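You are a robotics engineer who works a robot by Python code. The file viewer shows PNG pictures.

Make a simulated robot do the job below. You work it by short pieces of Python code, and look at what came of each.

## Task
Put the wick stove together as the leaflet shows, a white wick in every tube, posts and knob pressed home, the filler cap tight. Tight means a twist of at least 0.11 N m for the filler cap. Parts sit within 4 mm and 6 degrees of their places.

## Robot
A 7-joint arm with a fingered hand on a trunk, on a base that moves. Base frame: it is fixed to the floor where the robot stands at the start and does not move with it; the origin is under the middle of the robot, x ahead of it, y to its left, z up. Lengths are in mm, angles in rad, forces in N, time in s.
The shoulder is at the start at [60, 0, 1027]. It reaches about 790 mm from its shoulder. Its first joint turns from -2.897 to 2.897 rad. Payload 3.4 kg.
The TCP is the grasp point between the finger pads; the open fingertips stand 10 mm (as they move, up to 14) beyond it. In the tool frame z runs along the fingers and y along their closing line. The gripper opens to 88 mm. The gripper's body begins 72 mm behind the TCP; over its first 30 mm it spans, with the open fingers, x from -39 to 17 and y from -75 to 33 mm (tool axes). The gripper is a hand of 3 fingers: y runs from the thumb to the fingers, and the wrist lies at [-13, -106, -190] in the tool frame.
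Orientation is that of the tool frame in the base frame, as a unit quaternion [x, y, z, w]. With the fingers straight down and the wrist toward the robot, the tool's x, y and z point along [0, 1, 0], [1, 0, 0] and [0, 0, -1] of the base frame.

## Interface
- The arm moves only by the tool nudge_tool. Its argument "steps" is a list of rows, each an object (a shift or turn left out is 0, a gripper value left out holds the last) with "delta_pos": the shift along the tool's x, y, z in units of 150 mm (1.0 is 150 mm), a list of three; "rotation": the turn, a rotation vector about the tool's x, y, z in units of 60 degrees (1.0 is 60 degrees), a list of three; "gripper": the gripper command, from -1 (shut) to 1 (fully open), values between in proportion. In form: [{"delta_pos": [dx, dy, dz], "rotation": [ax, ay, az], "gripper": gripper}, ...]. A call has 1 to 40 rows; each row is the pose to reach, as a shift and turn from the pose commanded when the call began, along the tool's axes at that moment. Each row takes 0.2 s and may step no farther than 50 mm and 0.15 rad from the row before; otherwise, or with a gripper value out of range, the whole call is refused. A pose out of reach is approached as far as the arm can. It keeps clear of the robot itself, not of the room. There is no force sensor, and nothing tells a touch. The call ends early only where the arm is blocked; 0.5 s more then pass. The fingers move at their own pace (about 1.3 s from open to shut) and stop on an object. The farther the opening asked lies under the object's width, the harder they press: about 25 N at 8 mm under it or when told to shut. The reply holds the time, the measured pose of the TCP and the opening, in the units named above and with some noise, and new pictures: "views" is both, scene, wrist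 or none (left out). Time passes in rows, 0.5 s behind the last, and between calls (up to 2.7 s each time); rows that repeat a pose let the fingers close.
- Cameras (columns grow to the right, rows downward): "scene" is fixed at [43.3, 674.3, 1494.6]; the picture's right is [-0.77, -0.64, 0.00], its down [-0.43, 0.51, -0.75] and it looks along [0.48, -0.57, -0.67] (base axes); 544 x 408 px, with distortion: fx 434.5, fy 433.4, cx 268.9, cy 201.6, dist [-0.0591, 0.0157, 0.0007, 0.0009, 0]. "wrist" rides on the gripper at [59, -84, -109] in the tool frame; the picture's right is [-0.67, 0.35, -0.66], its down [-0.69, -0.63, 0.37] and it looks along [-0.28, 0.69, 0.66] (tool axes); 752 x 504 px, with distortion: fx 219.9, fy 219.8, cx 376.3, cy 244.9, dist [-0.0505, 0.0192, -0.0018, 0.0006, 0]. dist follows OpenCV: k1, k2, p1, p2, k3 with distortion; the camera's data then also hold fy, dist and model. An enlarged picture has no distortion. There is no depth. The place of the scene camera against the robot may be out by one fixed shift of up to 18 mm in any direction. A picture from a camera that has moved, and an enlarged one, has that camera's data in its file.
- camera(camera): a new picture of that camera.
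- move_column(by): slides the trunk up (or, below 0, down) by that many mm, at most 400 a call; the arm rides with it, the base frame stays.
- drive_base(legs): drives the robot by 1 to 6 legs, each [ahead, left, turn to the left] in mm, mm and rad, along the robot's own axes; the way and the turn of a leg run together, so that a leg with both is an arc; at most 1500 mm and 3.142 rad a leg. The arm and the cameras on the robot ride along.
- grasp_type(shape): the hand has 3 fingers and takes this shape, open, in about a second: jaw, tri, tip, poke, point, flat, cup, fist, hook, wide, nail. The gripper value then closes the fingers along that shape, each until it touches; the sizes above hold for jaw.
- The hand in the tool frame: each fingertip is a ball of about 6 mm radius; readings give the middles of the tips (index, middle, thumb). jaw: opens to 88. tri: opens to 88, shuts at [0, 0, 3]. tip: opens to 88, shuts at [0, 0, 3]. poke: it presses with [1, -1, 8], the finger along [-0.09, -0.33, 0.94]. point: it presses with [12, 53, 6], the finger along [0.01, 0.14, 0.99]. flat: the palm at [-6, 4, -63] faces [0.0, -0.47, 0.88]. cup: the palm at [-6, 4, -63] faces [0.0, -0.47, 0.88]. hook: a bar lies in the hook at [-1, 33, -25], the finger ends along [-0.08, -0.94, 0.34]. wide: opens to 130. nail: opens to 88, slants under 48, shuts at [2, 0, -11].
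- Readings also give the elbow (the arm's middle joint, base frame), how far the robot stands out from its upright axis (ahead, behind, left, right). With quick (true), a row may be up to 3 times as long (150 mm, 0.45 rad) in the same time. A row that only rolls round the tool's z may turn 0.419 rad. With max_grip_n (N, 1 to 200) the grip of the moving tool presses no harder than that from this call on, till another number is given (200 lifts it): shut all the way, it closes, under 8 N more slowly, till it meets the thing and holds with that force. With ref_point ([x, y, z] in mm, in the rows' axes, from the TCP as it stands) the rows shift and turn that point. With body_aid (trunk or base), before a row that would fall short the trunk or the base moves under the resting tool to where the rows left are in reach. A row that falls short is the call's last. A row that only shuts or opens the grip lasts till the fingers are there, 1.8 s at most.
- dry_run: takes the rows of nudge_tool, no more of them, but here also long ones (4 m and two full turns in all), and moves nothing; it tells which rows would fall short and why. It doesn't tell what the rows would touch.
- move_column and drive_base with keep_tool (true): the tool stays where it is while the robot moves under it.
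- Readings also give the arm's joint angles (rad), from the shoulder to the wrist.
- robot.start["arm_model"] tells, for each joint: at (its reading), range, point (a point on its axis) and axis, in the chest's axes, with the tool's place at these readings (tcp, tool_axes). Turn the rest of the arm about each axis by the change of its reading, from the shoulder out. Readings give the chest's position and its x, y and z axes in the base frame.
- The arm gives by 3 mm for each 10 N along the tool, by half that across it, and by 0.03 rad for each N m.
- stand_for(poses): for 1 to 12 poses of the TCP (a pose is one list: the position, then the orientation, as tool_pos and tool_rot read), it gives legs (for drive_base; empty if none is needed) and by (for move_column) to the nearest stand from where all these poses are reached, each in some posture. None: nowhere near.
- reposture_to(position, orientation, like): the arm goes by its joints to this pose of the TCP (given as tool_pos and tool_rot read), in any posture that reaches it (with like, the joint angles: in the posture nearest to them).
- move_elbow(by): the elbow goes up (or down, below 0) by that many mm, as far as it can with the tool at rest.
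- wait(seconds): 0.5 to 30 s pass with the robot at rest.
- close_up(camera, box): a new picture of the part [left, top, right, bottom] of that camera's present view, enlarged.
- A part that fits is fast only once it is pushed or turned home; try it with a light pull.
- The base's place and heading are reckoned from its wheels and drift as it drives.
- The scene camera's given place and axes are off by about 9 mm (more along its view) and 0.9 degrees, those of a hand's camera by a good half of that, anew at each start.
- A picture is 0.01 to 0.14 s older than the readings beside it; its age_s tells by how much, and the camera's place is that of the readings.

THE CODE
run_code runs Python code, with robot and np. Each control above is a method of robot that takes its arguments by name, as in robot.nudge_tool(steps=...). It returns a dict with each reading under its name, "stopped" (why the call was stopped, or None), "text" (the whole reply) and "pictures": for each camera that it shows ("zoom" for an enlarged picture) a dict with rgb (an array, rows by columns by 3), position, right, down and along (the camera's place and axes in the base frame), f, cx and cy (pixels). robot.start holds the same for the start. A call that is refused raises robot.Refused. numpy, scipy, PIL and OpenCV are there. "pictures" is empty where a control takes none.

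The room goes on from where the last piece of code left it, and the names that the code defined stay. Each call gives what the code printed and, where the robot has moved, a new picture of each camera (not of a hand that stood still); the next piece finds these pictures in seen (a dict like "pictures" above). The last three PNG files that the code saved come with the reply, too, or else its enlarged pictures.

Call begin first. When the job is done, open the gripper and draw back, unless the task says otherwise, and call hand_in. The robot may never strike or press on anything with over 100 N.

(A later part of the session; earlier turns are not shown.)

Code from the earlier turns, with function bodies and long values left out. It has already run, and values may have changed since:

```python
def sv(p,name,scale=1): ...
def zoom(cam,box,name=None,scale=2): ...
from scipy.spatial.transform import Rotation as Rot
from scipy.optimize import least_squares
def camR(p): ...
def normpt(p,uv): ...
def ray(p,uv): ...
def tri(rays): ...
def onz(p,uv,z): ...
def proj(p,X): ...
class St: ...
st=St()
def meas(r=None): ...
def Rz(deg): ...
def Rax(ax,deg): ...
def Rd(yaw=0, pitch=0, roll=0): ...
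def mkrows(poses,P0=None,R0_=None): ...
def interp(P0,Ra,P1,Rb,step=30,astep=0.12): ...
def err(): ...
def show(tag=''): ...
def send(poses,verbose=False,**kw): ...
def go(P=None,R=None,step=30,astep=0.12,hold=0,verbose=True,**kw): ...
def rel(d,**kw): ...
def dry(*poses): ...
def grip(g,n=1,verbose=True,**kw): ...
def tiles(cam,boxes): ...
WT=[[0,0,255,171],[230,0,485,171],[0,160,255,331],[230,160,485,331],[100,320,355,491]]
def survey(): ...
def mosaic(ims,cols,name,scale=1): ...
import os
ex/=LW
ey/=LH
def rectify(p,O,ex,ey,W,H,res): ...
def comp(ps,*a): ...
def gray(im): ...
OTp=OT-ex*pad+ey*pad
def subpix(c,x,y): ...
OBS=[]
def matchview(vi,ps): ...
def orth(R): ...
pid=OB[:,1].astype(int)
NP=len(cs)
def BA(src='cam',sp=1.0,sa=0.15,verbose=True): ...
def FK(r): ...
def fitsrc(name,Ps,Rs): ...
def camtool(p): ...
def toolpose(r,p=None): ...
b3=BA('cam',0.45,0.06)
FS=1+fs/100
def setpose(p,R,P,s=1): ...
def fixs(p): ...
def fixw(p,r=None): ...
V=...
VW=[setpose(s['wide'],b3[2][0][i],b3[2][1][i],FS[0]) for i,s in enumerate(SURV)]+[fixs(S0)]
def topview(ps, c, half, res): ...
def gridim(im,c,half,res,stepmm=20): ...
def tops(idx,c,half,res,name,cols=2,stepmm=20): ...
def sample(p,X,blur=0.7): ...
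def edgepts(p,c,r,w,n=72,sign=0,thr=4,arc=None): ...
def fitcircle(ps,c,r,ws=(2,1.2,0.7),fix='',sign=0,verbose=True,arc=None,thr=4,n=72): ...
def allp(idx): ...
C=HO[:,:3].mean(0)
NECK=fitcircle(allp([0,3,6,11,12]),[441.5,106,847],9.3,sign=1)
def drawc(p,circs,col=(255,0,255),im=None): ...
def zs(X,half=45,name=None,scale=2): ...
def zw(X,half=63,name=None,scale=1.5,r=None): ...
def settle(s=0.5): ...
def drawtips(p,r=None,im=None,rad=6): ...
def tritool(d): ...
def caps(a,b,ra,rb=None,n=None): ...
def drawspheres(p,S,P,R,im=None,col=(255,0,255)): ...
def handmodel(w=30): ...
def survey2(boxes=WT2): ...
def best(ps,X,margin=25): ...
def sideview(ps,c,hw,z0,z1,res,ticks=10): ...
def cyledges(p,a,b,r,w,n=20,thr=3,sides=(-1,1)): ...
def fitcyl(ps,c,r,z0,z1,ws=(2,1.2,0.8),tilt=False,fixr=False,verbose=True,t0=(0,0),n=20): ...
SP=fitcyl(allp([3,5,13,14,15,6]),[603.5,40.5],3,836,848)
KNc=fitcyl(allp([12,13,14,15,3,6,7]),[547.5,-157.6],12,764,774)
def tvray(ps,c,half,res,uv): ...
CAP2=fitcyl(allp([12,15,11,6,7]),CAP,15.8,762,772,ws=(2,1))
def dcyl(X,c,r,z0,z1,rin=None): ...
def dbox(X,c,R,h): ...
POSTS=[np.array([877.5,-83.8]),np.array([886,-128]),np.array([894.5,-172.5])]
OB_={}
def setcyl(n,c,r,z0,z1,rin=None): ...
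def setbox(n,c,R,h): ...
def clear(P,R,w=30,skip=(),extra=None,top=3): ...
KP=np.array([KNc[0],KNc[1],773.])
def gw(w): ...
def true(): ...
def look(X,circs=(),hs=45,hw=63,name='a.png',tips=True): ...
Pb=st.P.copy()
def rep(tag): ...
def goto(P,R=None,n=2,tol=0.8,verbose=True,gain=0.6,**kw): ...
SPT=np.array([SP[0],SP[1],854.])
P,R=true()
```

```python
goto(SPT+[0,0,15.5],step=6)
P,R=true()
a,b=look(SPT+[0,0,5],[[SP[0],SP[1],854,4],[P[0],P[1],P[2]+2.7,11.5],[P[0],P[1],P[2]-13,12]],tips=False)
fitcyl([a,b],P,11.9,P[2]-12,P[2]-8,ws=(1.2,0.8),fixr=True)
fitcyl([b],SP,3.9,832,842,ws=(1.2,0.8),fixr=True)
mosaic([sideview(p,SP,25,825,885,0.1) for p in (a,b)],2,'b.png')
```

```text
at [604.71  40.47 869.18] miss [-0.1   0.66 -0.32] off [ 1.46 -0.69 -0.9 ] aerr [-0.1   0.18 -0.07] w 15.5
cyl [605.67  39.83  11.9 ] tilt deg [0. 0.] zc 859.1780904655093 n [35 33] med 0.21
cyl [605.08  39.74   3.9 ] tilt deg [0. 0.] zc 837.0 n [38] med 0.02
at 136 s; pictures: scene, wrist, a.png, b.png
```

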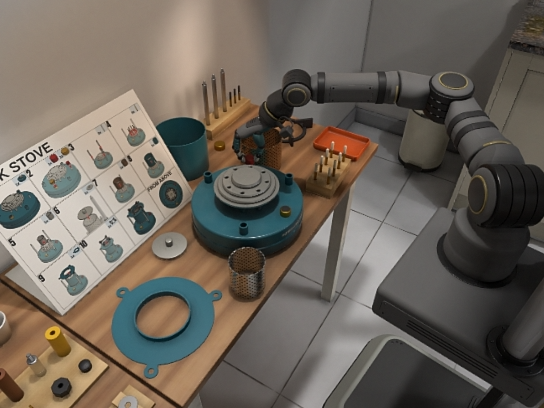

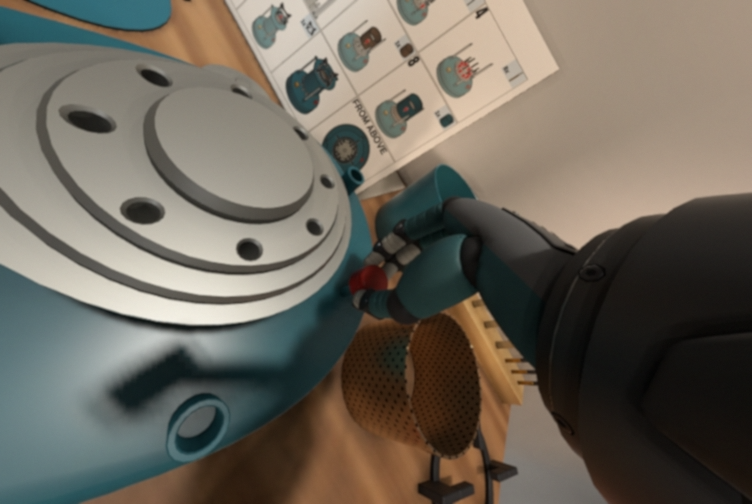

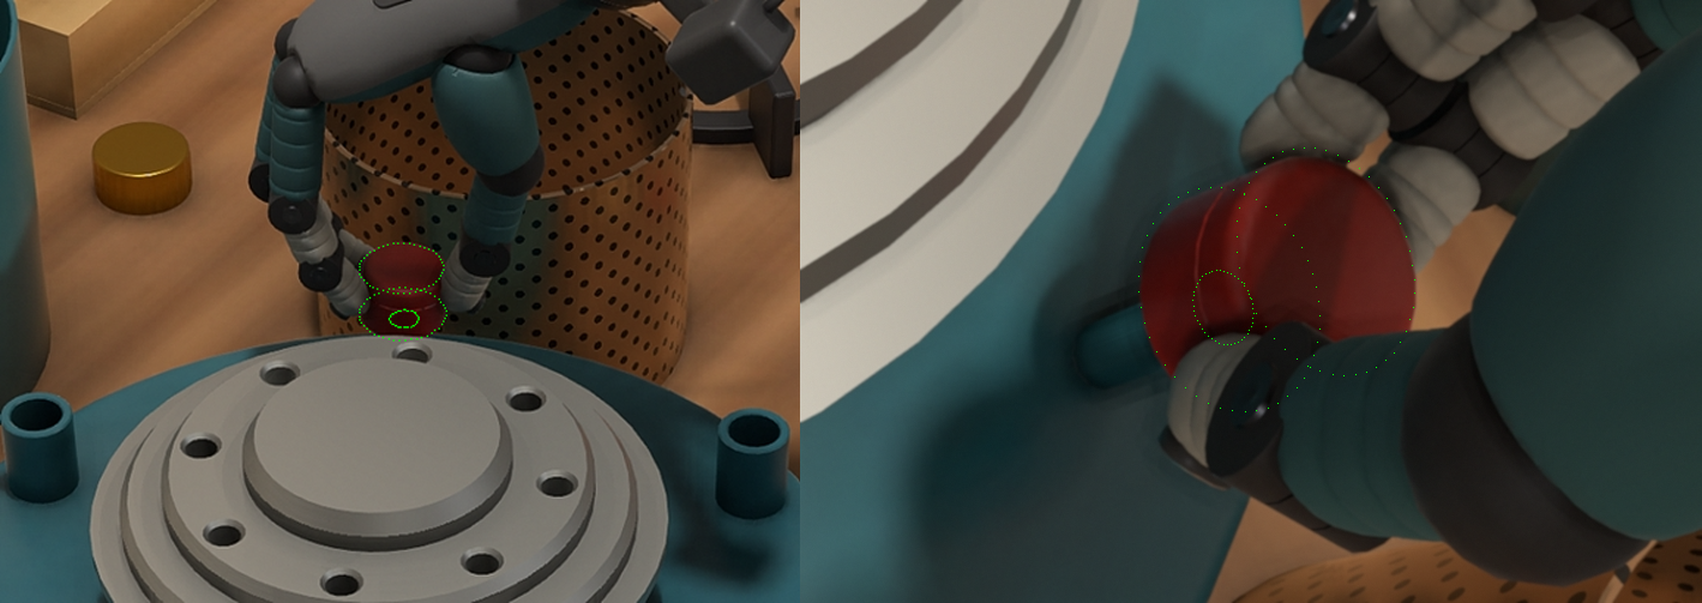

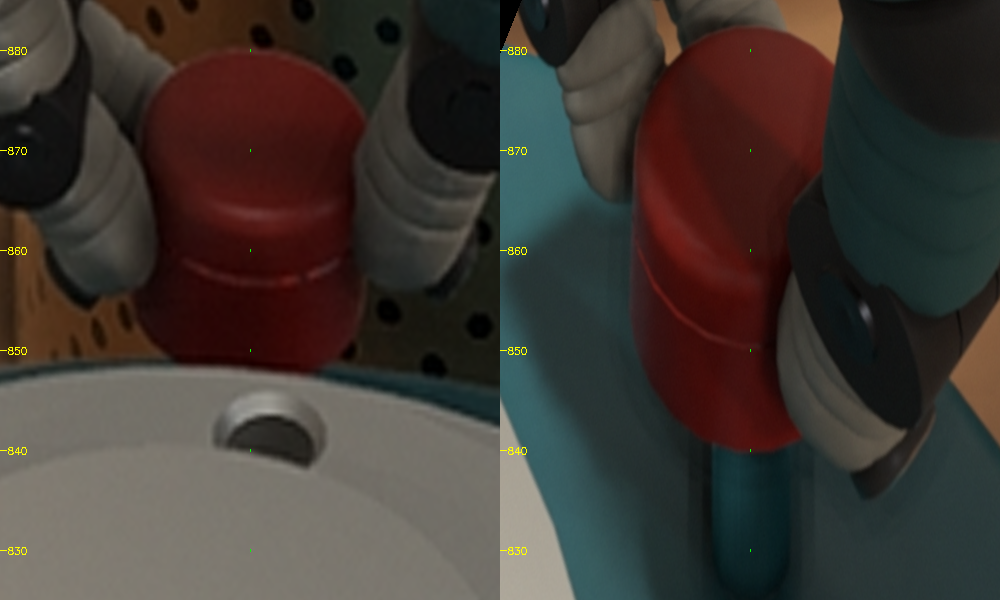

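```python
def steps(n,d,X,hw=40,both=False):
    ims=[]
    for i in range(n):
        rel(d,verbose=False);P,R=true();print(i,'cmd',st.P,'true',P,'dev',P-st.P,'w',st.r['width'],st.r['fingertips'][2])
        ims.append(sideview(zw(P+R@np.array(X)),P,22,P[2]-40,P[2]+15,0.15))
    return ims
rel([-0.4,0,0],verbose=False)
ims=steps(6,[0,0,-2],[0,0,10]);mosaic(ims,6,'a.png')
```

```text
0 cmd [602.9   40.83 868.24] true [604.83  41.29 867.89] dev [ 1.93  0.46 -0.34] w 15.5 [-0.3, -15.9, 1.5]
1 cmd [602.9   40.83 866.24] true [604.03  41.68 866.71] dev [1.13 0.85 0.48] w 15.5 [-0.3, -15.9, 1.5]
2 cmd [602.9   40.83 864.24] true [604.68  40.36 862.93] dev [ 1.78 -0.47 -1.31] w 15.5 [-0.3, -15.9, 1.5]
3 cmd [602.9   40.83 862.24] true [603.98  40.9  861.32] dev [ 1.08  0.07 -0.91] w 15.7 [-0.3, -15.9, 1.5]
4 cmd [602.9   40.83 860.24] true [604.44  40.39 859.5 ] dev [ 1.54 -0.44 -0.74] w 15.8 [-0.3, -15.9, 1.5]
5 cmd [602.9   40.83 858.24] true [604.66  40.35 856.83] dev [ 1.76 -0.49 -1.4 ] w 15.9 [-0.3, -15.9, 1.5]
at 140 s; pictures: scene, wrist, a.png
```

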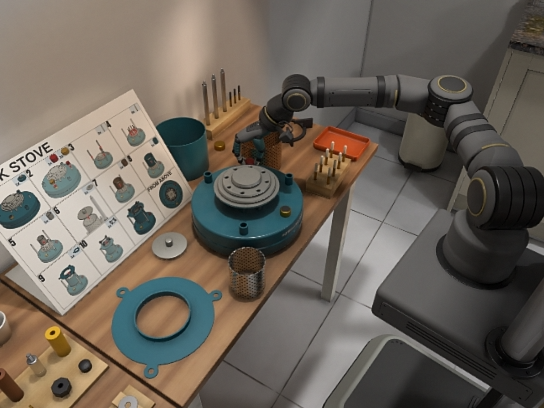

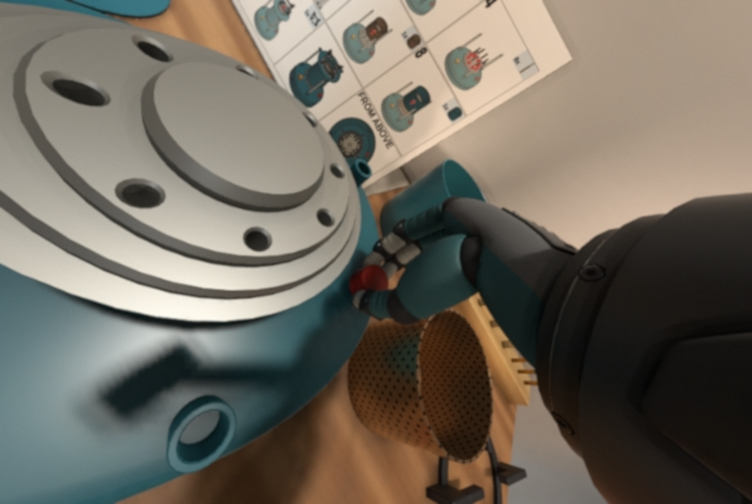

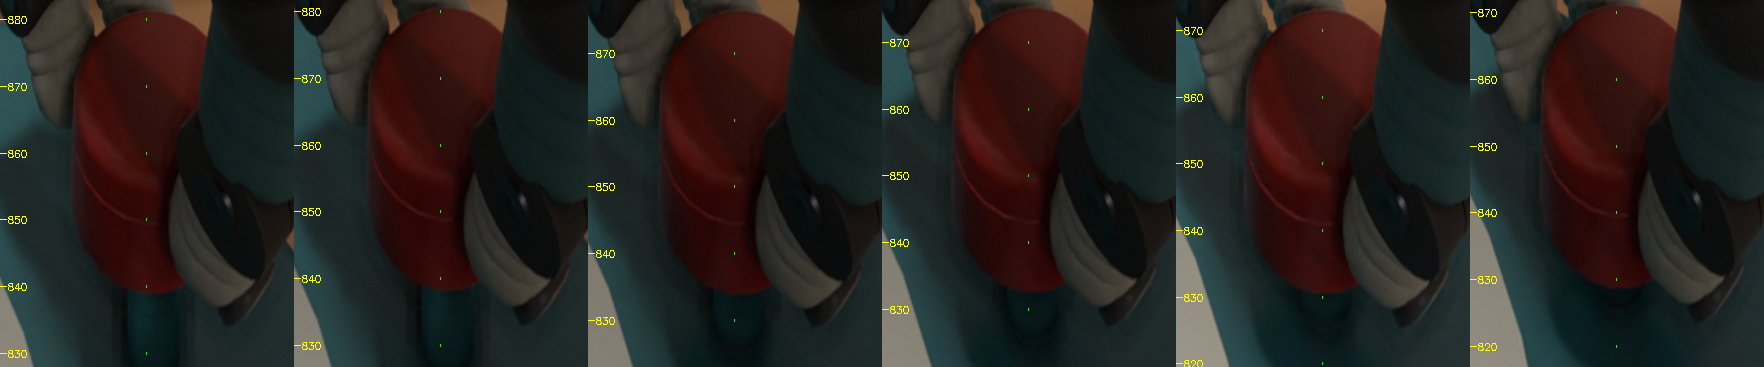

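```python
ims=steps(3,[0,0,-1.5],[0,0,10]);mosaic(ims,6,'a.png')
```

```text
0 cmd [602.9   40.83 856.74] true [604.4   40.49 856.48] dev [ 1.5  -0.35 -0.25] w 15.9 [-0.3, -15.9, 1.5]
1 cmd [602.9   40.83 855.24] true [603.9   40.12 855.87] dev [ 1.   -0.72  0.63] w 17.2 [-0.3, -15.9, 1.5]
2 cmd [602.9   40.83 853.74] true [604.29  40.3  856.07] dev [ 1.39 -0.53  2.33] w 17.2 [-0.3, -15.9, 1.5]
at 141 s; pictures: scene, wrist, a.png
```

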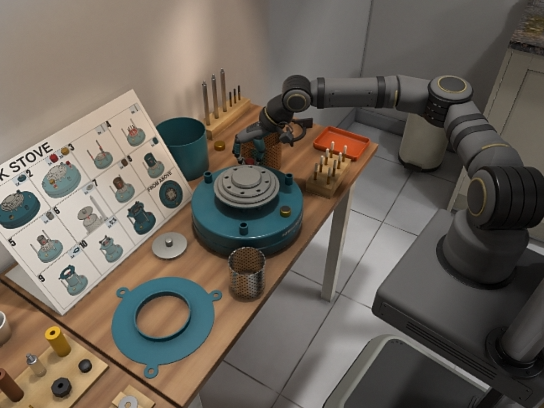

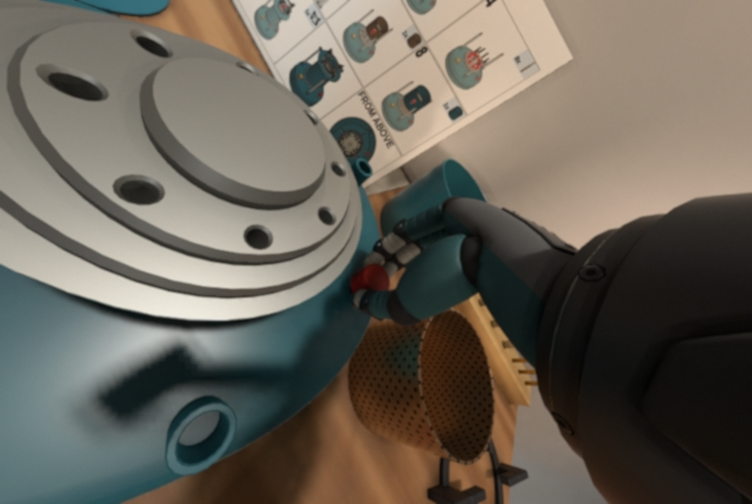

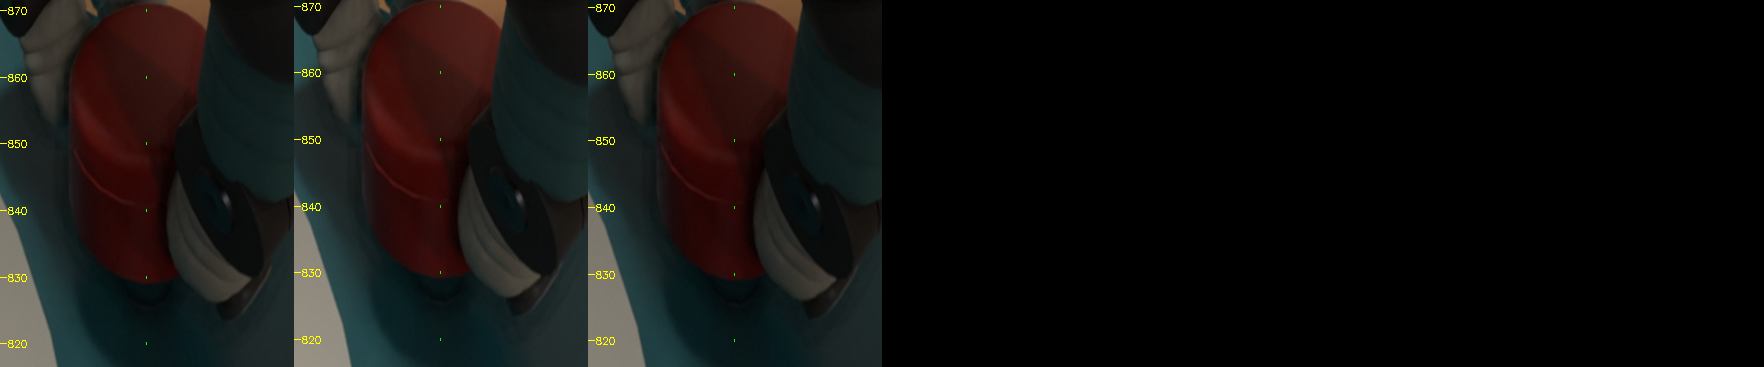

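```python
rel([0,0,3.5],verbose=False)
grip(gw(36));rel([0,0,15],step=8,verbose=False)
b=zw([SP[0],SP[1],855]);a=zs([SP[0],SP[1],855])
k0=fitcircle([a,b],[SP[0],SP[1],860],11.6,ws=(1.5,1,0.7),fix='r')
im0=[sideview(p,SP,20,825,880,0.1) for p in (a,b)]
rel([0,0,60],verbose=False)
st.r=robot.grasp_type(shape='poke');settle();print(st.r['fingertips'],st.r['width'])
a,b=look(st.P+[0,0,10],hs=50,hw=90)
mosaic(im0,2,'b.png')
```

```text
t 142.9 P [603.6  39.  857.5] err [ 0.7  -1.83  0.26] aerr [-0.2   0.11 -0.16] w 34.1 stop None
circle [603.83  39.78 860.6   11.6 ] n 122 med 0.22
[[2.6, 0.3, 3.2], [-9.0, -3.3, -38.9], [5.0, -2.6, -33.8]] 0.1
at 147 s; pictures: scene, wrist, a.png, b.png
```

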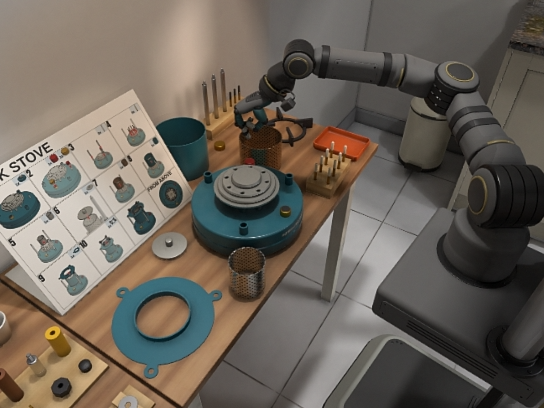

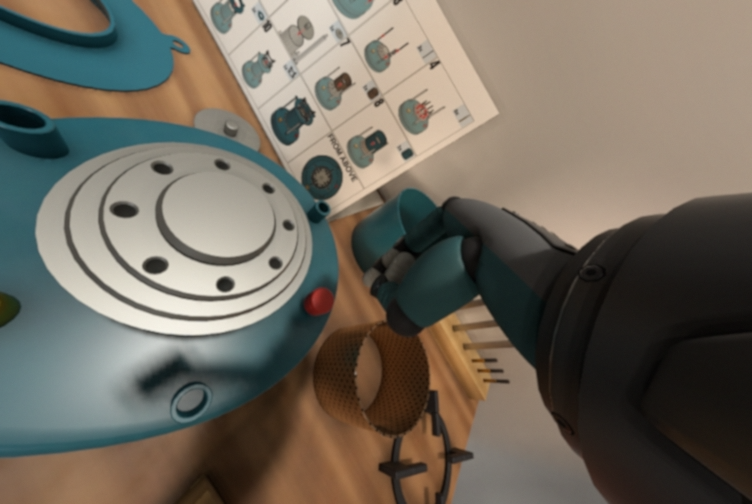

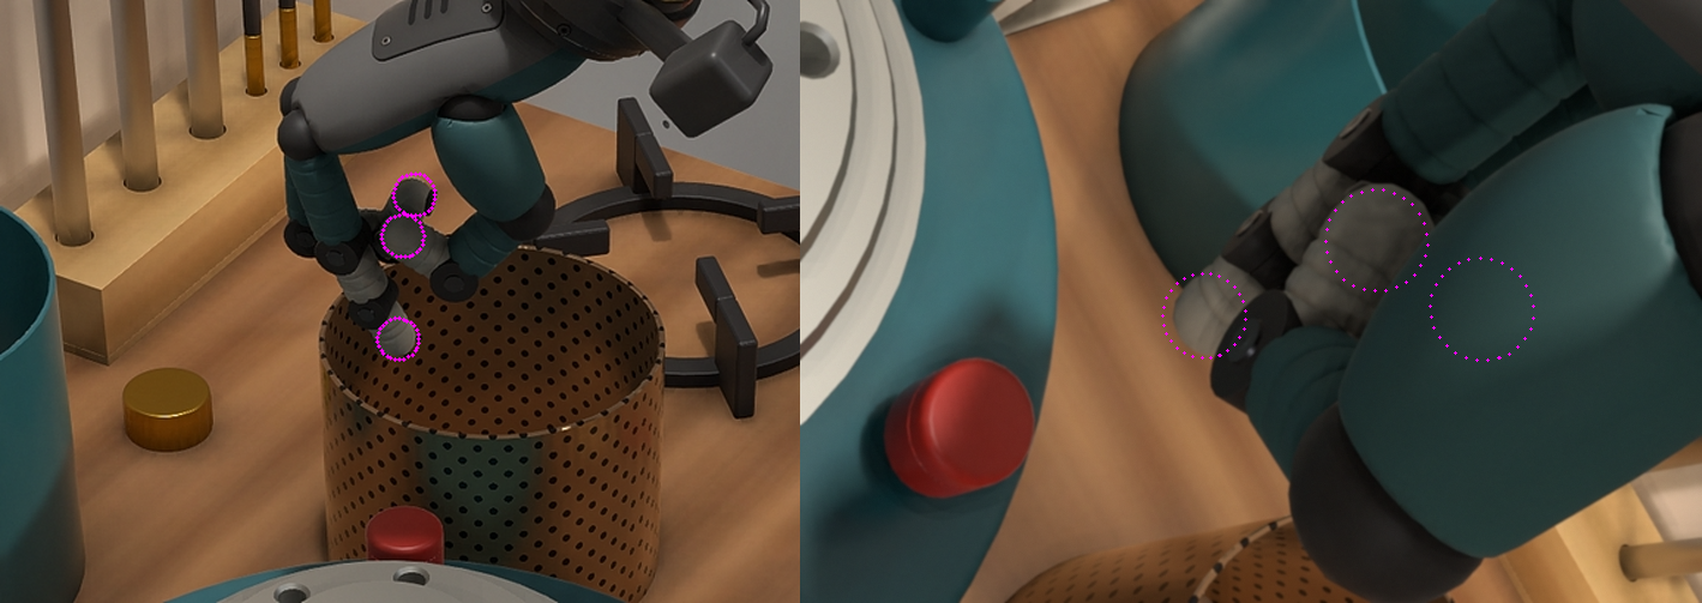

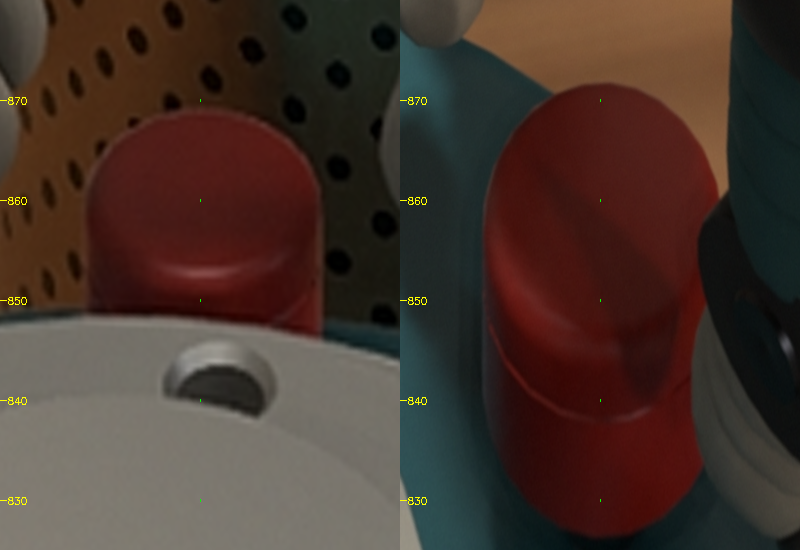

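```python
tip=np.array([2.3,0,3.2])
T=np.array([SP[0],SP[1],860.5+6])-Rd(30)@tip
goto(T+[0,0,5],step=15)
ims=[]
for i in range(9):
    rel([0,0,-2],verbose=False);P,R=true();dev=P-st.P
    print(i,'cmdz',st.P[2].round(1),'true',P,'dev',dev,st.r['fingertips'][0])
    if i%2==0: ims.append(sideview(zs([SP[0],SP[1],860]),SP,25,840,900,0.15))
    if dev[2]>8.5: break
ims.append(sideview(zs([SP[0],SP[1],860]),SP,25,840,900,0.15))
mosaic(ims,6,'a.png')
```

```text
at [606.08  38.48 875.1 ] miss [0.12 0.67 0.4 ] off [ 1.31 -0.28 -0.41] aerr [-0.14  0.12 -0.17] w 0.1
0 cmdz 873.0 true [606.65  37.85 872.07] dev [ 1.73 -0.51 -0.95] [3.0, -3.1, 1.9]
1 cmdz 871.0 true [606.25  38.31 870.36] dev [ 1.34 -0.05 -0.67] [3.0, -3.1, 1.9]
2 cmdz 869.0 true [606.21  38.31 868.99] dev [ 1.29 -0.05 -0.03] [3.0, -3.1, 1.9]
3 cmdz 867.0 true [605.66  38.43 868.6 ] dev [0.74 0.07 1.58] [1.2, -3.5, 1.9]
4 cmdz 865.0 true [605.64  37.29 869.17] dev [ 0.73 -1.07  4.15] [2.1, -2.6, 1.2]
5 cmdz 863.0 true [606.09  37.16 868.88] dev [ 1.17 -1.2   5.86] [2.1, -2.6, 1.2]
6 cmdz 861.0 true [606.02  37.38 869.05] dev [ 1.11 -0.98  8.03] [2.1, -2.6, 1.2]
7 cmdz 859.0 true [605.58  37.72 868.05] dev [ 0.67 -0.64  9.03] [1.8, -3.6, 1.8]
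at 155 s; pictures: scene, wrist
```

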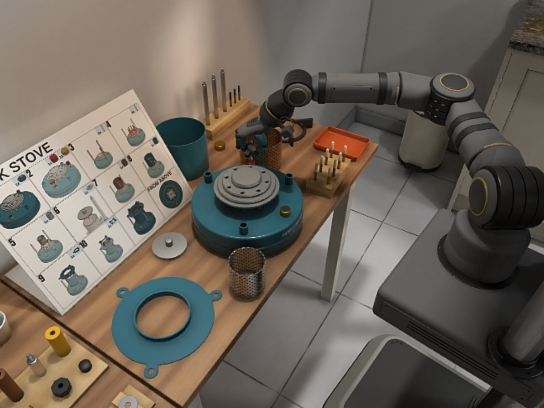

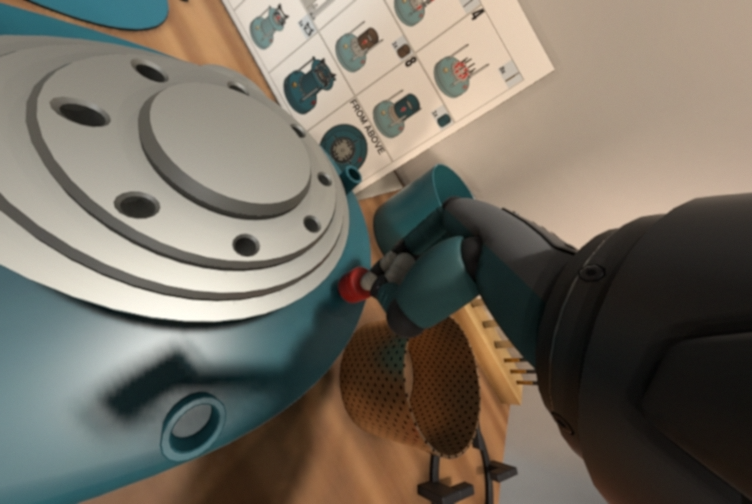

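```python
print(os.path.getmtime('a.png'), len(ims))
ims.append(sideview(zs([SP[0],SP[1],860]),SP,25,840,900,0.15))
rel([0,0,30],step=8)
b=zw([SP[0],SP[1],855]);a=zs([SP[0],SP[1],855])
k1=fitcircle([a,b],[SP[0],SP[1],860],11.6,ws=(1.5,1,0.7),fix='r')
mosaic(im0+[sideview(p,SP,20,825,880,0.1) for p in (a,b)],4,'b.png')
mosaic(ims,6,'c.png')
```

```text
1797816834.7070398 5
 t 156.2 P [607.3  37.4 888.4] err [ 2.39 -0.96 -0.62] aerr [ 0.02  0.26 -0.1 ] w 0.1 stop None
circle [604.61  39.5  860.37  11.6 ] n 119 med 0.17
at 156 s; pictures: scene, wrist, b.png
```

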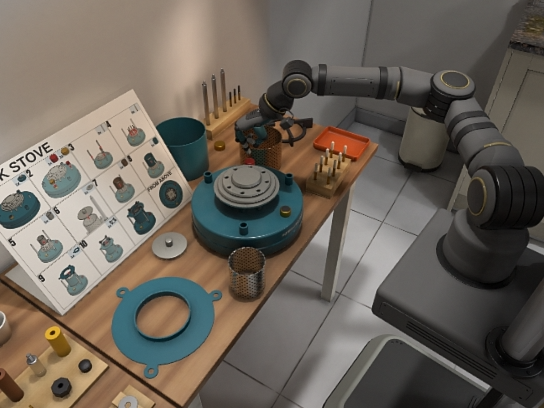

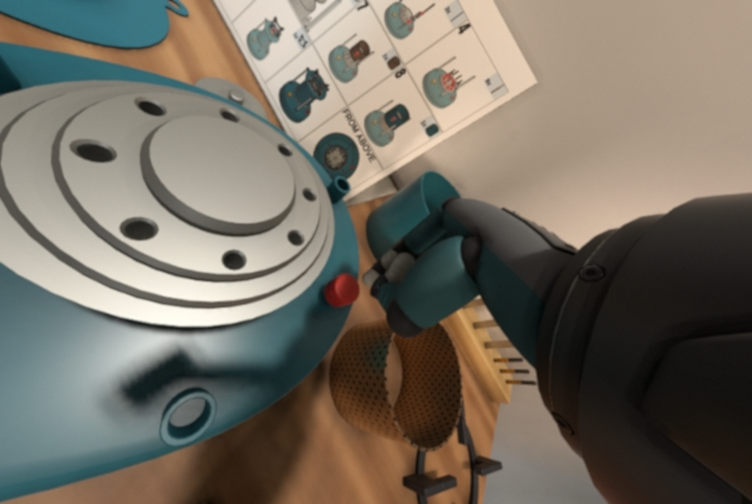

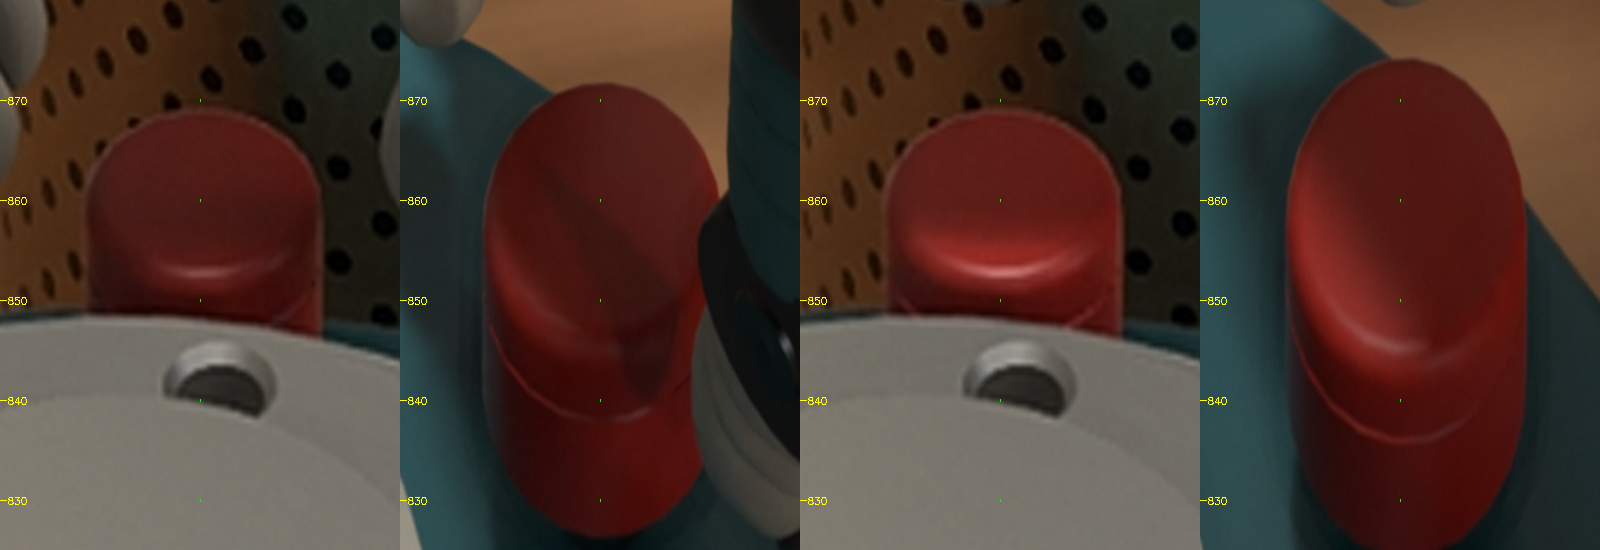

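```python
rel([0,0,50],verbose=False)
st.r=robot.grasp_type(shape='tri');st.g=1;grip(gw(36))
goto([SP[0],SP[1],880],step=20);goto([SP[0],SP[1],857.5],step=8)
grip(-1,max_grip_n=3);settle();print(st.r['width'])
ims=[sideview(zs([SP[0],SP[1],860]),SP,25,840,890,0.15)]
for i in range(3):
    rel([0,0,1.7],verbose=False);P,R=true();print(P,P-st.P,st.r['width'])
    ims.append(sideview(zs([SP[0],SP[1],860]),SP,25,840,890,0.15))
mosaic(ims,4,'a.png')
```

```text
t 159.8 P [605.7  38.4 938. ] err [ 0.79  0.04 -1.02] aerr [-0.14  0.21 -0.1 ] w 35.3 stop None
at [605.14  40.07 881.32] miss [0.34 0.26 1.32] off [ 1.12 -0.22 -0.22] aerr [-0.09  0.25 -0.08] w 35.7
at [604.55  39.21 857.72] miss [-0.26 -0.6   0.22] off [ 0.85 -0.36 -0.3 ] aerr [-0.1   0.15 -0.11] w 35.7
 t 165.0 P [605.2  39.3 857.5] err [ 1.24 -0.41 -0.6 ] aerr [-0.14  0.21 -0.1 ] w 19.4 stop None
19.3
[604.86  39.41 858.5 ] [ 0.89 -0.31 -1.3 ] 19.0
[605.    38.97 858.65] [ 1.03 -0.74 -2.85] 19.0
[604.9   38.73 860.96] [ 0.94 -0.99 -2.24] 19.4
at 167 s; pictures: scene, wrist, a.png
```

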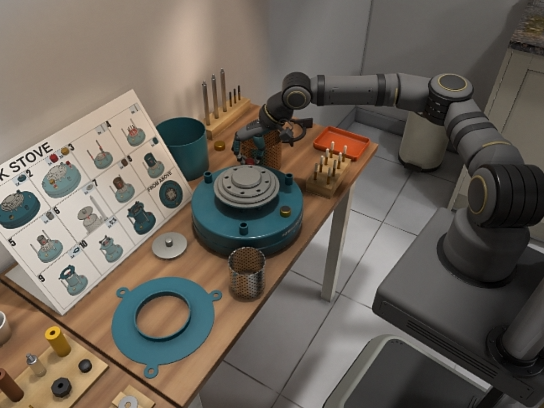

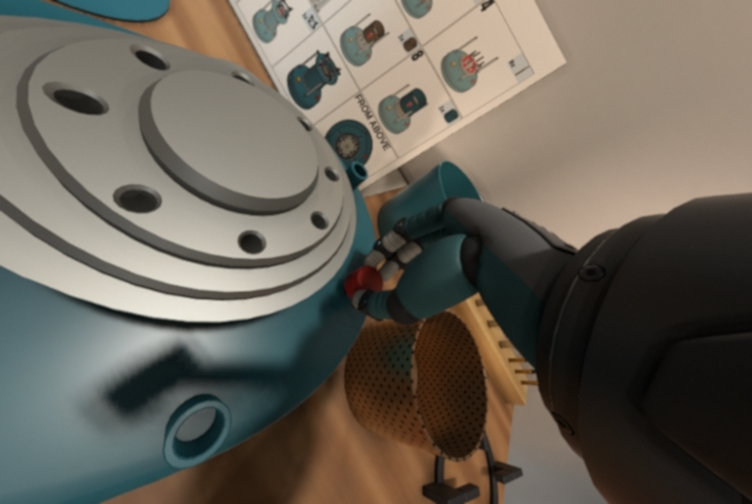

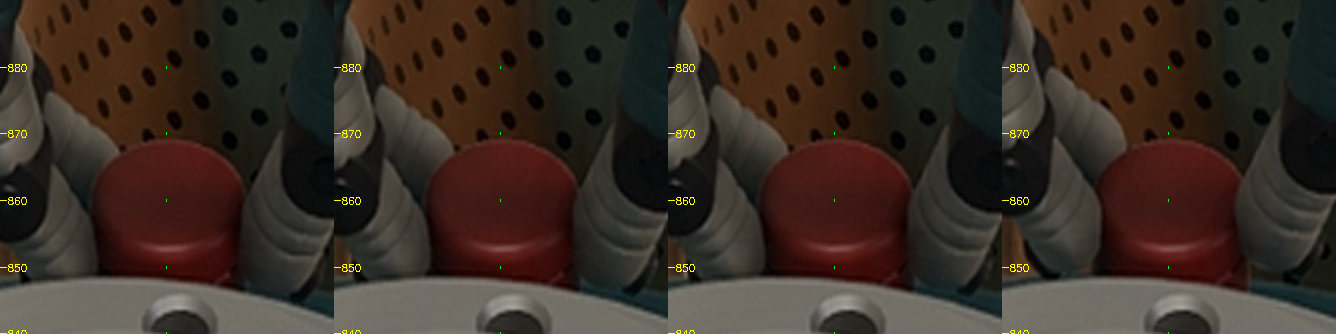

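```python
grip(gw(38),max_grip_n=12);rel([0,0,20],step=8,verbose=False);rel([0,0,110])
del OB_['knob'];setcyl('spindle',SP,12,830,860.5)
CP=np.array([CAP2[0],CAP2[1],773.])
for yaw in range(-90,91,15):
    print(yaw,clear(CP,Rd(yaw),44,skip=('cap','table')),'| neck',clear([NECK[0],NECK[1],845],Rd(yaw),40,skip=('neck',),top=2))
for yaw in list(range(-130,-40,10))+list(range(50,140,10)):
    print(yaw,'neck',clear([NECK[0],NECK[1],845],Rd(yaw),32,skip=('neck','tank'),top=2),clear([NECK[0],NECK[1],845],Rd(yaw),42,skip=('neck','tank'),top=2))
for pitch in (0,15,25):
  for yaw in (-30,-10,10,30):
    print(pitch,yaw,[clear([*POSTS[i],915],Rd(yaw,pitch),26,skip=('p%d'%i,),top=2) for i in range(3)])
```

```text
t 168.7 P [605.   38.5 863.5] err [ 1.04 -1.21  0.3 ] aerr [-0.14  0.21 -0.1 ] w 37.3 stop None
 t 171.4 P [604.7  39.9 992.6] err [ 0.74  0.19 -0.6 ] aerr [-0.04  0.16 -0.1 ] w 37.6 stop None
-90 [(-10.6, 'cas'), (21.9, 'wall'), (33.0, 'pblock')] | neck [(5.5, 'tank'), (18.7, 'burner')]
-75 [(-11.7, 'cas'), (23.6, 'pblock'), (42.5, 'p0')] | neck [(5.5, 'tank'), (12.1, 'burner')]
-60 [(-2.2, 'cas'), (15.0, 'pblock'), (35.2, 'p0')] | neck [(2.8, 'burner'), (5.5, 'tank')]
-45 [(7.0, 'cas'), (7.8, 'pblock'), (27.0, 'osl')] | neck [(-5.6, 'burner'), (2.4, 'burner2')]
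-30 [(-3.0, 'cas'), (2.4, 'pblock'), (19.5, 'osl')] | neck [(-10.6, 'burner'), (-4.3, 'burner2')]
-15 [(-2.7, 'pblock'), (12.9, 'cas'), (15.7, 'osl')] | neck [(-10.6, 'burner'), (-8.2, 'burner2')]
0 [(-8.0, 'pblock'), (14.8, 'osl'), (22.0, 'p0')] | neck [(-15.0, 'burner2'), (-10.6, 'burner')]
15 [(-0.0, 'pblock'), (18.1, 'osl'), (30.4, 'p0')] | neck [(-15.0, 'burner2'), (-10.6, 'burner')]
30 [(12.0, 'pblock'), (24.6, 'osl'), (25.2, 'cas')] | neck [(-15.0, 'burner2'), (-10.6, 'burner')]
45 [(18.5, 'cas'), (22.5, 'pblock'), (29.8, 'osl')] | neck [(-11.6, 'burner2'), (-10.6, 'burner')]
60 [(14.5, 'cas'), (24.6, 'osl'), (30.0, 'pblock')] | neck [(-9.0, 'burner'), (-1.5, 'burner2')]
75 [(7.1, 'cas'), (30.1, 'osl'), (35.2, 'p0')] | neck [(2.2, 'burner'), (5.5, 'tank')]
90 [(3.1, 'cas'), (17.9, 'p1'), (20.6, 'p0')] | neck [(5.5, 'tank'), (14.2, 'burner')]
-130 neck [(-2.0, 'burner'), (4.3, 'burner2')] [(-3.6, 'burner'), (3.2, 'burner2')]
-120 neck [(2.7, 'burner'), (9.0, 'burner2')] [(1.6, 'burner'), (8.3, 'burner2')]
-110 neck [(7.8, 'burner'), (14.2, 'burner2')] [(7.2, 'burner'), (13.8, 'burner2')]
-100 neck [(13.0, 'burner'), (19.6, 'burner2')] [(13.1, 'burner'), (19.6, 'burner2')]
-90 neck [(18.3, 'burner'), (25.0, 'burner2')] [(18.8, 'burner'), (25.5, 'burner2')]
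-80 neck [(14.6, 'burner'), (22.0, 'burner2')] [(15.3, 'burner'), (22.5, 'burner2')]
-70 neck [(8.7, 'burner'), (16.4, 'burner2')] [(9.0, 'burner'), (16.6, 'burner2')]
-60 neck [(2.9, 'burner'), (10.9, 'burner2')] [(2.8, 'burner'), (10.7, 'burner2')]
-50 neck [(-2.5, 'burner'), (5.5, 'burner2')] [(-3.0, 'burner'), (5.0, 'burner2')]
50 neck [(-11.5, 'burner'), (-7.7, 'burner2')] [(-10.6, 'burner'), (-8.7, 'burner2')]
60 neck [(-9.0, 'burner'), (-1.1, 'burner2')] [(-9.0, 'burner'), (-1.6, 'burner2')]
70 neck [(-1.8, 'burner'), (6.2, 'burner2')] [(-1.8, 'burner'), (6.1, 'burner2')]
80 neck [(6.0, 'burner'), (13.4, 'burner2')] [(6.3, 'burner'), (13.6, 'burner2')]
90 neck [(13.7, 'burner'), (20.7, 'burner2')] [(14.3, 'burner'), (21.2, 'burner2')]
100 neck [(21.0, 'burner'), (27.7, 'burner2')] [(21.9, 'burner'), (28.3, 'burner2')]
110 neck [(15.9, 'burner'), (22.6, 'burner2')] [(16.2, 'burner'), (22.8, 'burner2')]
120 neck [(10.6, 'burner'), (17.1, 'burner2')] [(10.4, 'burner'), (17.0, 'burner2')]
130 neck [(5.4, 'burner'), (11.8, 'burner2')] [(4.6, 'burner'), (11.2, 'burner2')]
0 -30 [[(8.2, 'wall'), (12.5, 'p1')], [(5.7, 'wall'), (12.7, 'p2')], [(3.3, 'wall'), (17.9, 'p1')]]
0 -10 [[(0.6, 'wall'), (22.2, 'p1')], [(-1.9, 'wall'), (22.5, 'p2')], [(-4.4, 'wall'), (27.6, 'p1')]]
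0 10 [[(-4.5, 'wall'), (29.2, 'p1')], [(-7.0, 'wall'), (29.5, 'p2')], [(-9.4, 'wall'), (30.0, 'p1')]]
0 30 [[(-4.4, 'wall'), (28.2, 'p1')], [(-6.9, 'wall'), (22.5, 'p0')], [(-9.3, 'wall'), (22.6, 'p1')]]
15 -30 [[(11.5, 'p1'), (14.2, 'wall')], [(11.7, 'p2'), (11.7, 'wall')], [(9.2, 'wall'), (17.8, 'p1')]]
15 -10 [[(8.1, 'wall'), (22.2, 'p1')], [(5.6, 'wall'), (22.5, 'p2')], [(3.2, 'wall'), (28.6, 'p1')]]
15 10 [[(3.4, 'wall'), (29.2, 'p1')], [(0.9, 'wall'), (29.3, 'p0')], [(-1.5, 'wall'), (29.5, 'p1')]]
15 30 [[(2.9, 'wall'), (29.2, 'p1')], [(0.4, 'wall'), (20.7, 'p0')], [(-2.0, 'wall'), (20.9, 'p1')]]
25 -30 [[(12.5, 'p1'), (18.9, 'wall')], [(12.8, 'p2'), (16.4, 'wall')], [(14.0, 'wall'), (18.4, 'p1')]]
25 -10 [[(14.5, 'wall'), (21.8, 'p1')], [(12.0, 'wall'), (22.0, 'p2')], [(9.5, 'wall'), (28.7, 'p1')]]
25 10 [[(10.1, 'wall'), (29.0, 'p1')], [(7.6, 'wall'), (27.3, 'p0')], [(5.1, 'wall'), (27.5, 'p1')]]
25 30 [[(9.1, 'wall'), (29.2, 'p1')], [(6.6, 'wall'), (20.5, 'p0')], [(4.1, 'wall'), (20.7, 'p1')]]
at 171 s; pictures: scene, wrist
```

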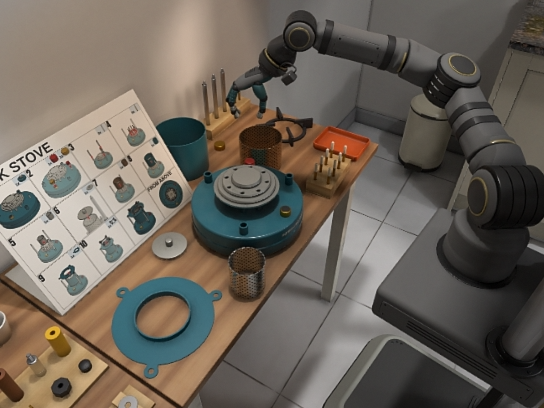

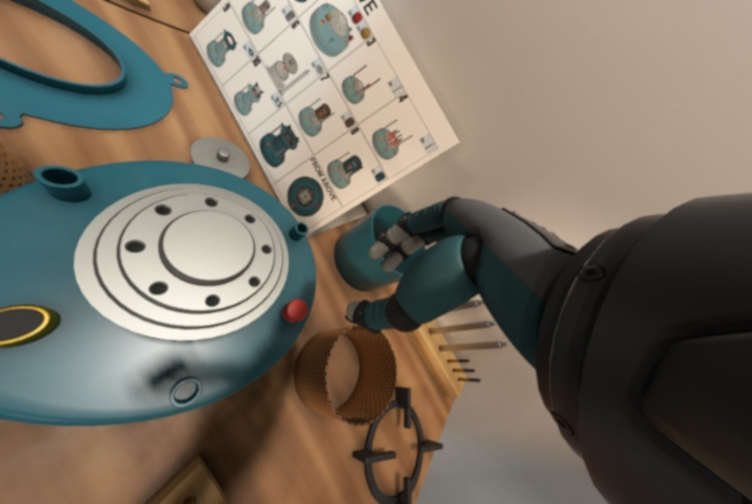

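```python
he_,sc_,fs_,pl_,dv_,pts_=b3[1]
nzl=np.cross(ex,ey)
LP=OTp+pts_[:,:1]*ex-pts_[:,1:]*ey+(pl_[0]+pl_[1]*pts_[:,:1]/200+pl_[2]*pts_[:,1:]/200)*nzl
seen_cnt=np.bincount(pid,minlength=NP)
# world correction for base drift
st.CR=np.eye(3);st.Ct=np.zeros(3)
_meas,_FK,_camtool=meas,FK,camtool
def toolpose(r,p=None):
    P1,R1=_meas(r);P2,R2=_FK(r);P2=P2-np.array([0.7,-0.2,0])
    if p is None: P,R=(P1+P2)/2,Rot.from_matrix([R1,R2]).mean().as_matrix()
    else:
        P3,R3=_camtool(p);P,R=(P1+P2+P3)/3,Rot.from_matrix([R1,R2,R3]).mean().as_matrix()
    return st.CR@P+st.Ct,st.CR@R
def show(tag=''):
    P,R=true();print(tag,'t',st.r['t'],'P',P,'dev',P-st.P,'aerr',np.degrees(Rot.from_matrix(R@st.R.T).as_rotvec()),'w',st.r['width'],'stop',st.r['stopped'])
def send(poses,verbose=False,**kw):
    for i in range(0,len(poses),40):
        ch=poses[i:i+40]
        r=robot.nudge_tool(steps=mkrows(ch),**kw); st.r=r
        st.P=np.array(ch[-1][0],float);st.R=np.array(ch[-1][1])
        for q in ch:
            if len(q)>2 and q[2] is not None: st.g=q[2]
        if r['stopped']:
            print('STOPPED',r['text']); 
            st.P,st.R=true();st.P=st.P-st.off
            raise RuntimeError('stopped')
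    if verbose: show()
    return r
def leafobs(ps):
    global OBS
    OBS=[];matchview(0,ps);o=np.array(OBS).reshape(-1,5);o=o[seen_cnt[o[:,1].astype(int)]>=4]
    return LP[o[:,1].astype(int)],o[:,2:4]
HOL=[np.array([C[0]+46*np.cos(np.radians(30.22-45*k)),C[1]+46*np.sin(np.radians(30.22-45*k)),885.33,5.17]) for k in range(8)]
def localize(ps,circs=None,leaf=True,verbose=True):
    # returns the small rigid motion (R,t about the camera) that corrects the pictures' pose
    circs=HOL if circs is None else circs
    R0c=orth(camR(ps[0]));P0c=np.array(ps[0]['position']);x=np.zeros(6)
    Xl,nl=leafobs(ps) if leaf else (np.zeros((0,3)),np.zeros((0,2)))
    def pose(x): return Rot.from_rotvec(np.radians(x[3:])).as_matrix()@R0c,P0c+x[:3]
    for it,w in enumerate([0,2.0,1.0,0.7]):
        R,P=pose(x);D=[];CC=[]
        if w>0:
            for p in ps:
                q=dict(p);q['position']=P;q['right'],q['down'],q['along']=R.T
                for c in circs:
                    e=edgepts(q,c[:3],c[3],w,n=24,sign=1,thr=12);p['_g']=q['_g']
                    D+=list((e-P)@R);CC+=[c]*len(e)
        D=np.array(D).reshape(-1,3);CC=np.array(CC).reshape(-1,4)
        def f(x):
            R,P=pose(x);c=(Xl-P)@R;e1=((c[:,:2]/c[:,2:]*FS[0]/FS[0]-nl)*c[:,2:]).ravel()
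            d=D@R.T;X=P+d*((CC[:,2]-P[2])/d[:,2])[:,None];e2=np.hypot(*(X[:,:2]-CC[:,:2]).T)-CC[:,3]
            return np.concatenate([e1/0.15,e2/0.25,x[:3]/10,x[3:]/[0.1,0.1,1]])
        o=least_squares(f,x,loss='soft_l1');x=o.x
    if verbose: print('loc',x,'nleaf',len(Xl),'nedge',len(D),'med',np.median(abs(o.fun)).round(2))
    return pose(x),(R0c,P0c)
grip(1,verbose=False)
go([520,60,1020],Rd(0));survey2(WT)
res_=localize(V[-1])
```

```text
t 174.1 P [ 519.7    60.23 1018.55] dev [-0.3   0.23 -1.45] aerr [ 0.27 -0.06 -0.13] w 87.9 stop None
view 17
loc [-0.32  0.01 -0.08 -0.03 -0.01 -0.  ] nleaf 60 nedge 239 med 0.32
at 175 s; pictures: scene, wrist, 403_zoom.png, 404_zoom.png, 405_zoom.png
```

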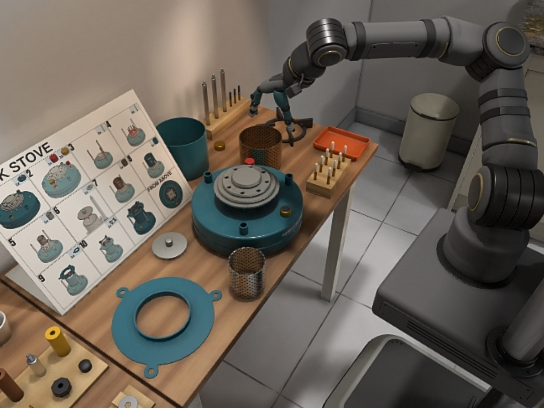

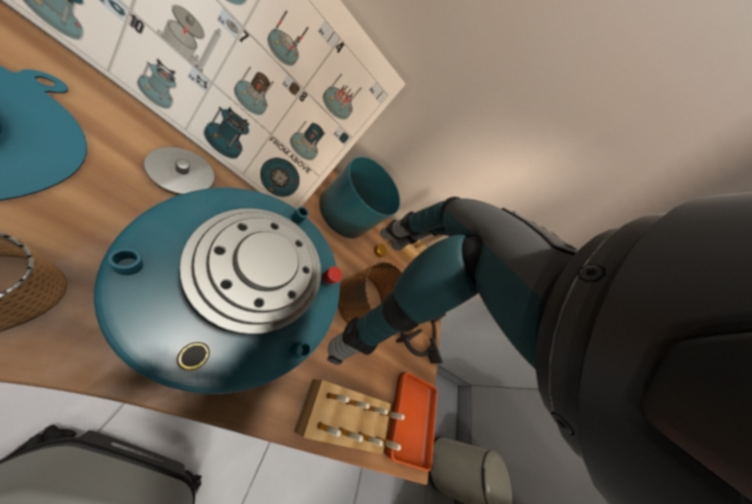

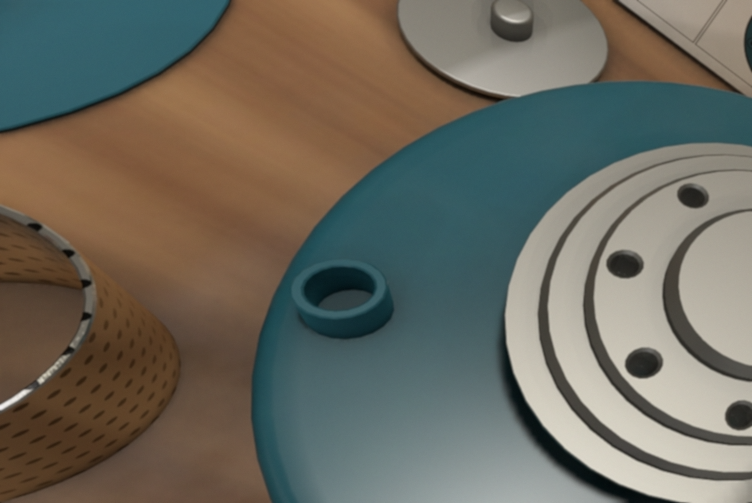

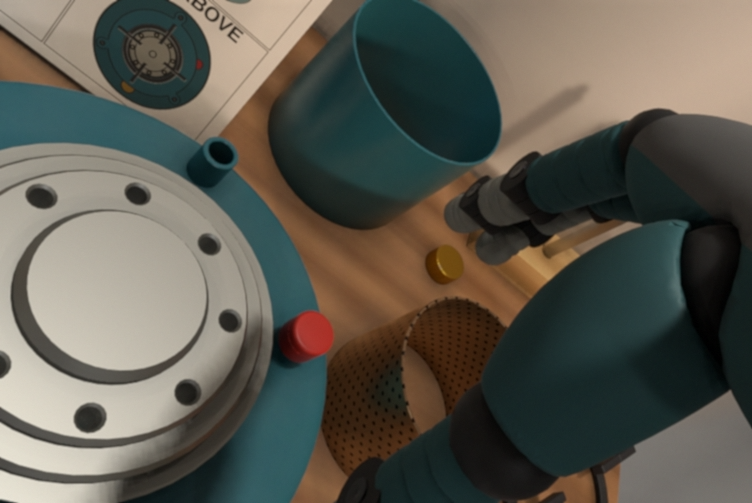

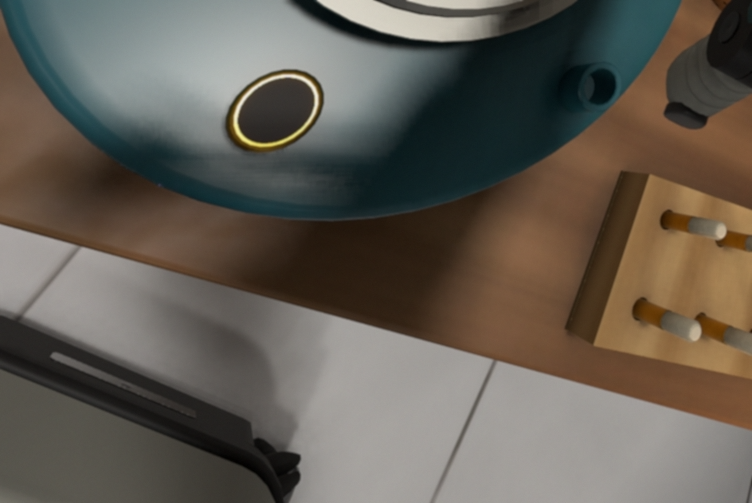

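```python
def drive(legs):
    P0,Ra=true();h0=st.r['robot x, y, heading']
    st.r=robot.drive_base(legs=legs);print(st.r['stopped'],st.r['robot x, y, heading']);settle()
    P1,Rb=true();dth=st.r['robot x, y, heading'][2]-h0[2]
    st.R=Rz(np.degrees(dth))@st.R;st.P=P1-(P0-st.P)
    show('after drive')
def relocal(poses,circs=None):
    A=[];B=[];dth=[]
    for P,R in poses:
        if P is not None: go(P,R,verbose=False)
        survey2(WT);(Rn,Pn),(Ro,Po)=localize(V[-1],circs)
        A.append(Po);B.append(Pn);dth.append(Rot.from_matrix(Rn@Ro.T).as_rotvec()[2])
        V[-1]=[setpose(p,Rn,Pn) for p in V[-1]];VW[-1]=setpose(VW[-1],Rn,Pn)
    dR=Rz(np.degrees(np.mean(dth)));t=np.mean(np.array(B)-np.array(A)@dR.T,0)
    print('dth',np.degrees(dth),'res',np.array(B)-np.array(A)@dR.T-t)
    st.CR=dR@st.CR;st.Ct=dR@st.Ct+t;st.P=dR@st.P+t;st.R=dR@st.R;show('relocal')
go([400,60,1040],Rd(0))
drive([[150,-30,0]])
relocal([([540,60,1020],Rd(0)),([560,20,1000],Rd(35)),([600,60,1000],Rd(-10))])
print(st.r['text'])
sv(VW[-2],'a.png')
```

```text
t 176.0 P [ 399.3    57.2  1039.61] dev [-0.7  -2.8  -0.39] aerr [-0.11 -0.08 -0.07] w 87.9 stop None
None [148.9, -29.7, 0.007]
after drive t 178.0 P [ 547.29   30.01 1039.73] dev [-0.7  -2.8  -0.39] aerr [-0.15  0.03 -0.44] w 87.9 stop None
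view 18
loc [ 3.52 -1.51  0.36 -0.04 -0.04 -0.09] nleaf 54 nedge 248 med 0.32
view 19
loc [ 3.12 -1.63  0.29  0.07 -0.02 -0.13] nleaf 85 nedge 229 med 0.36
view 20
loc [ 3.09 -1.72  0.39 -0.02 -0.01 -0.13] nleaf 33 nedge 217 med 0.28
dth [-0.09 -0.13 -0.13] res [[ 0.22  0.06  0.01]
 [ 0.03 -0.06 -0.06]
 [-0.25  0.    0.04]]
relocal t 184.2 P [602.12  55.28 999.97] dev [-1.07 -2.84 -0.38] aerr [-0.3  -0.13 -0.29] w 87.9 stop None
t: 184.2
tool_pos: [599.3, 56.3, 999.7]
tool_rot: [0.768, 0.641, -0.001, 0.003]
width: 87.9
shape: tri
fingertips: [[7.9, 49.4, 1.6], [-7.0, 50.1, 3.6], [-0.2, -50.8, 0.9]]
joint angles: [1.178, 0.831, 1.904, 2.122, -1.424, 1.23, 1.354]
elbow: [309.3, -183.8, 1211.6]
trunk travel left (down, up): [-500.0, 90.0]
robot x, y, heading: [148.8, -29.7, 0.007]
stands out: [515.0, 276.0, 262.0, 262.0]
chest position: [145.9, -27.9, 1026.9]
chest axes: [[1.0, 0.0021, 0.0003], [-0.0021, 1.0, -0.0004], [-0.0003, 0.0004, 1.0]]
at 184 s; pictures: scene, wrist, a.png
```

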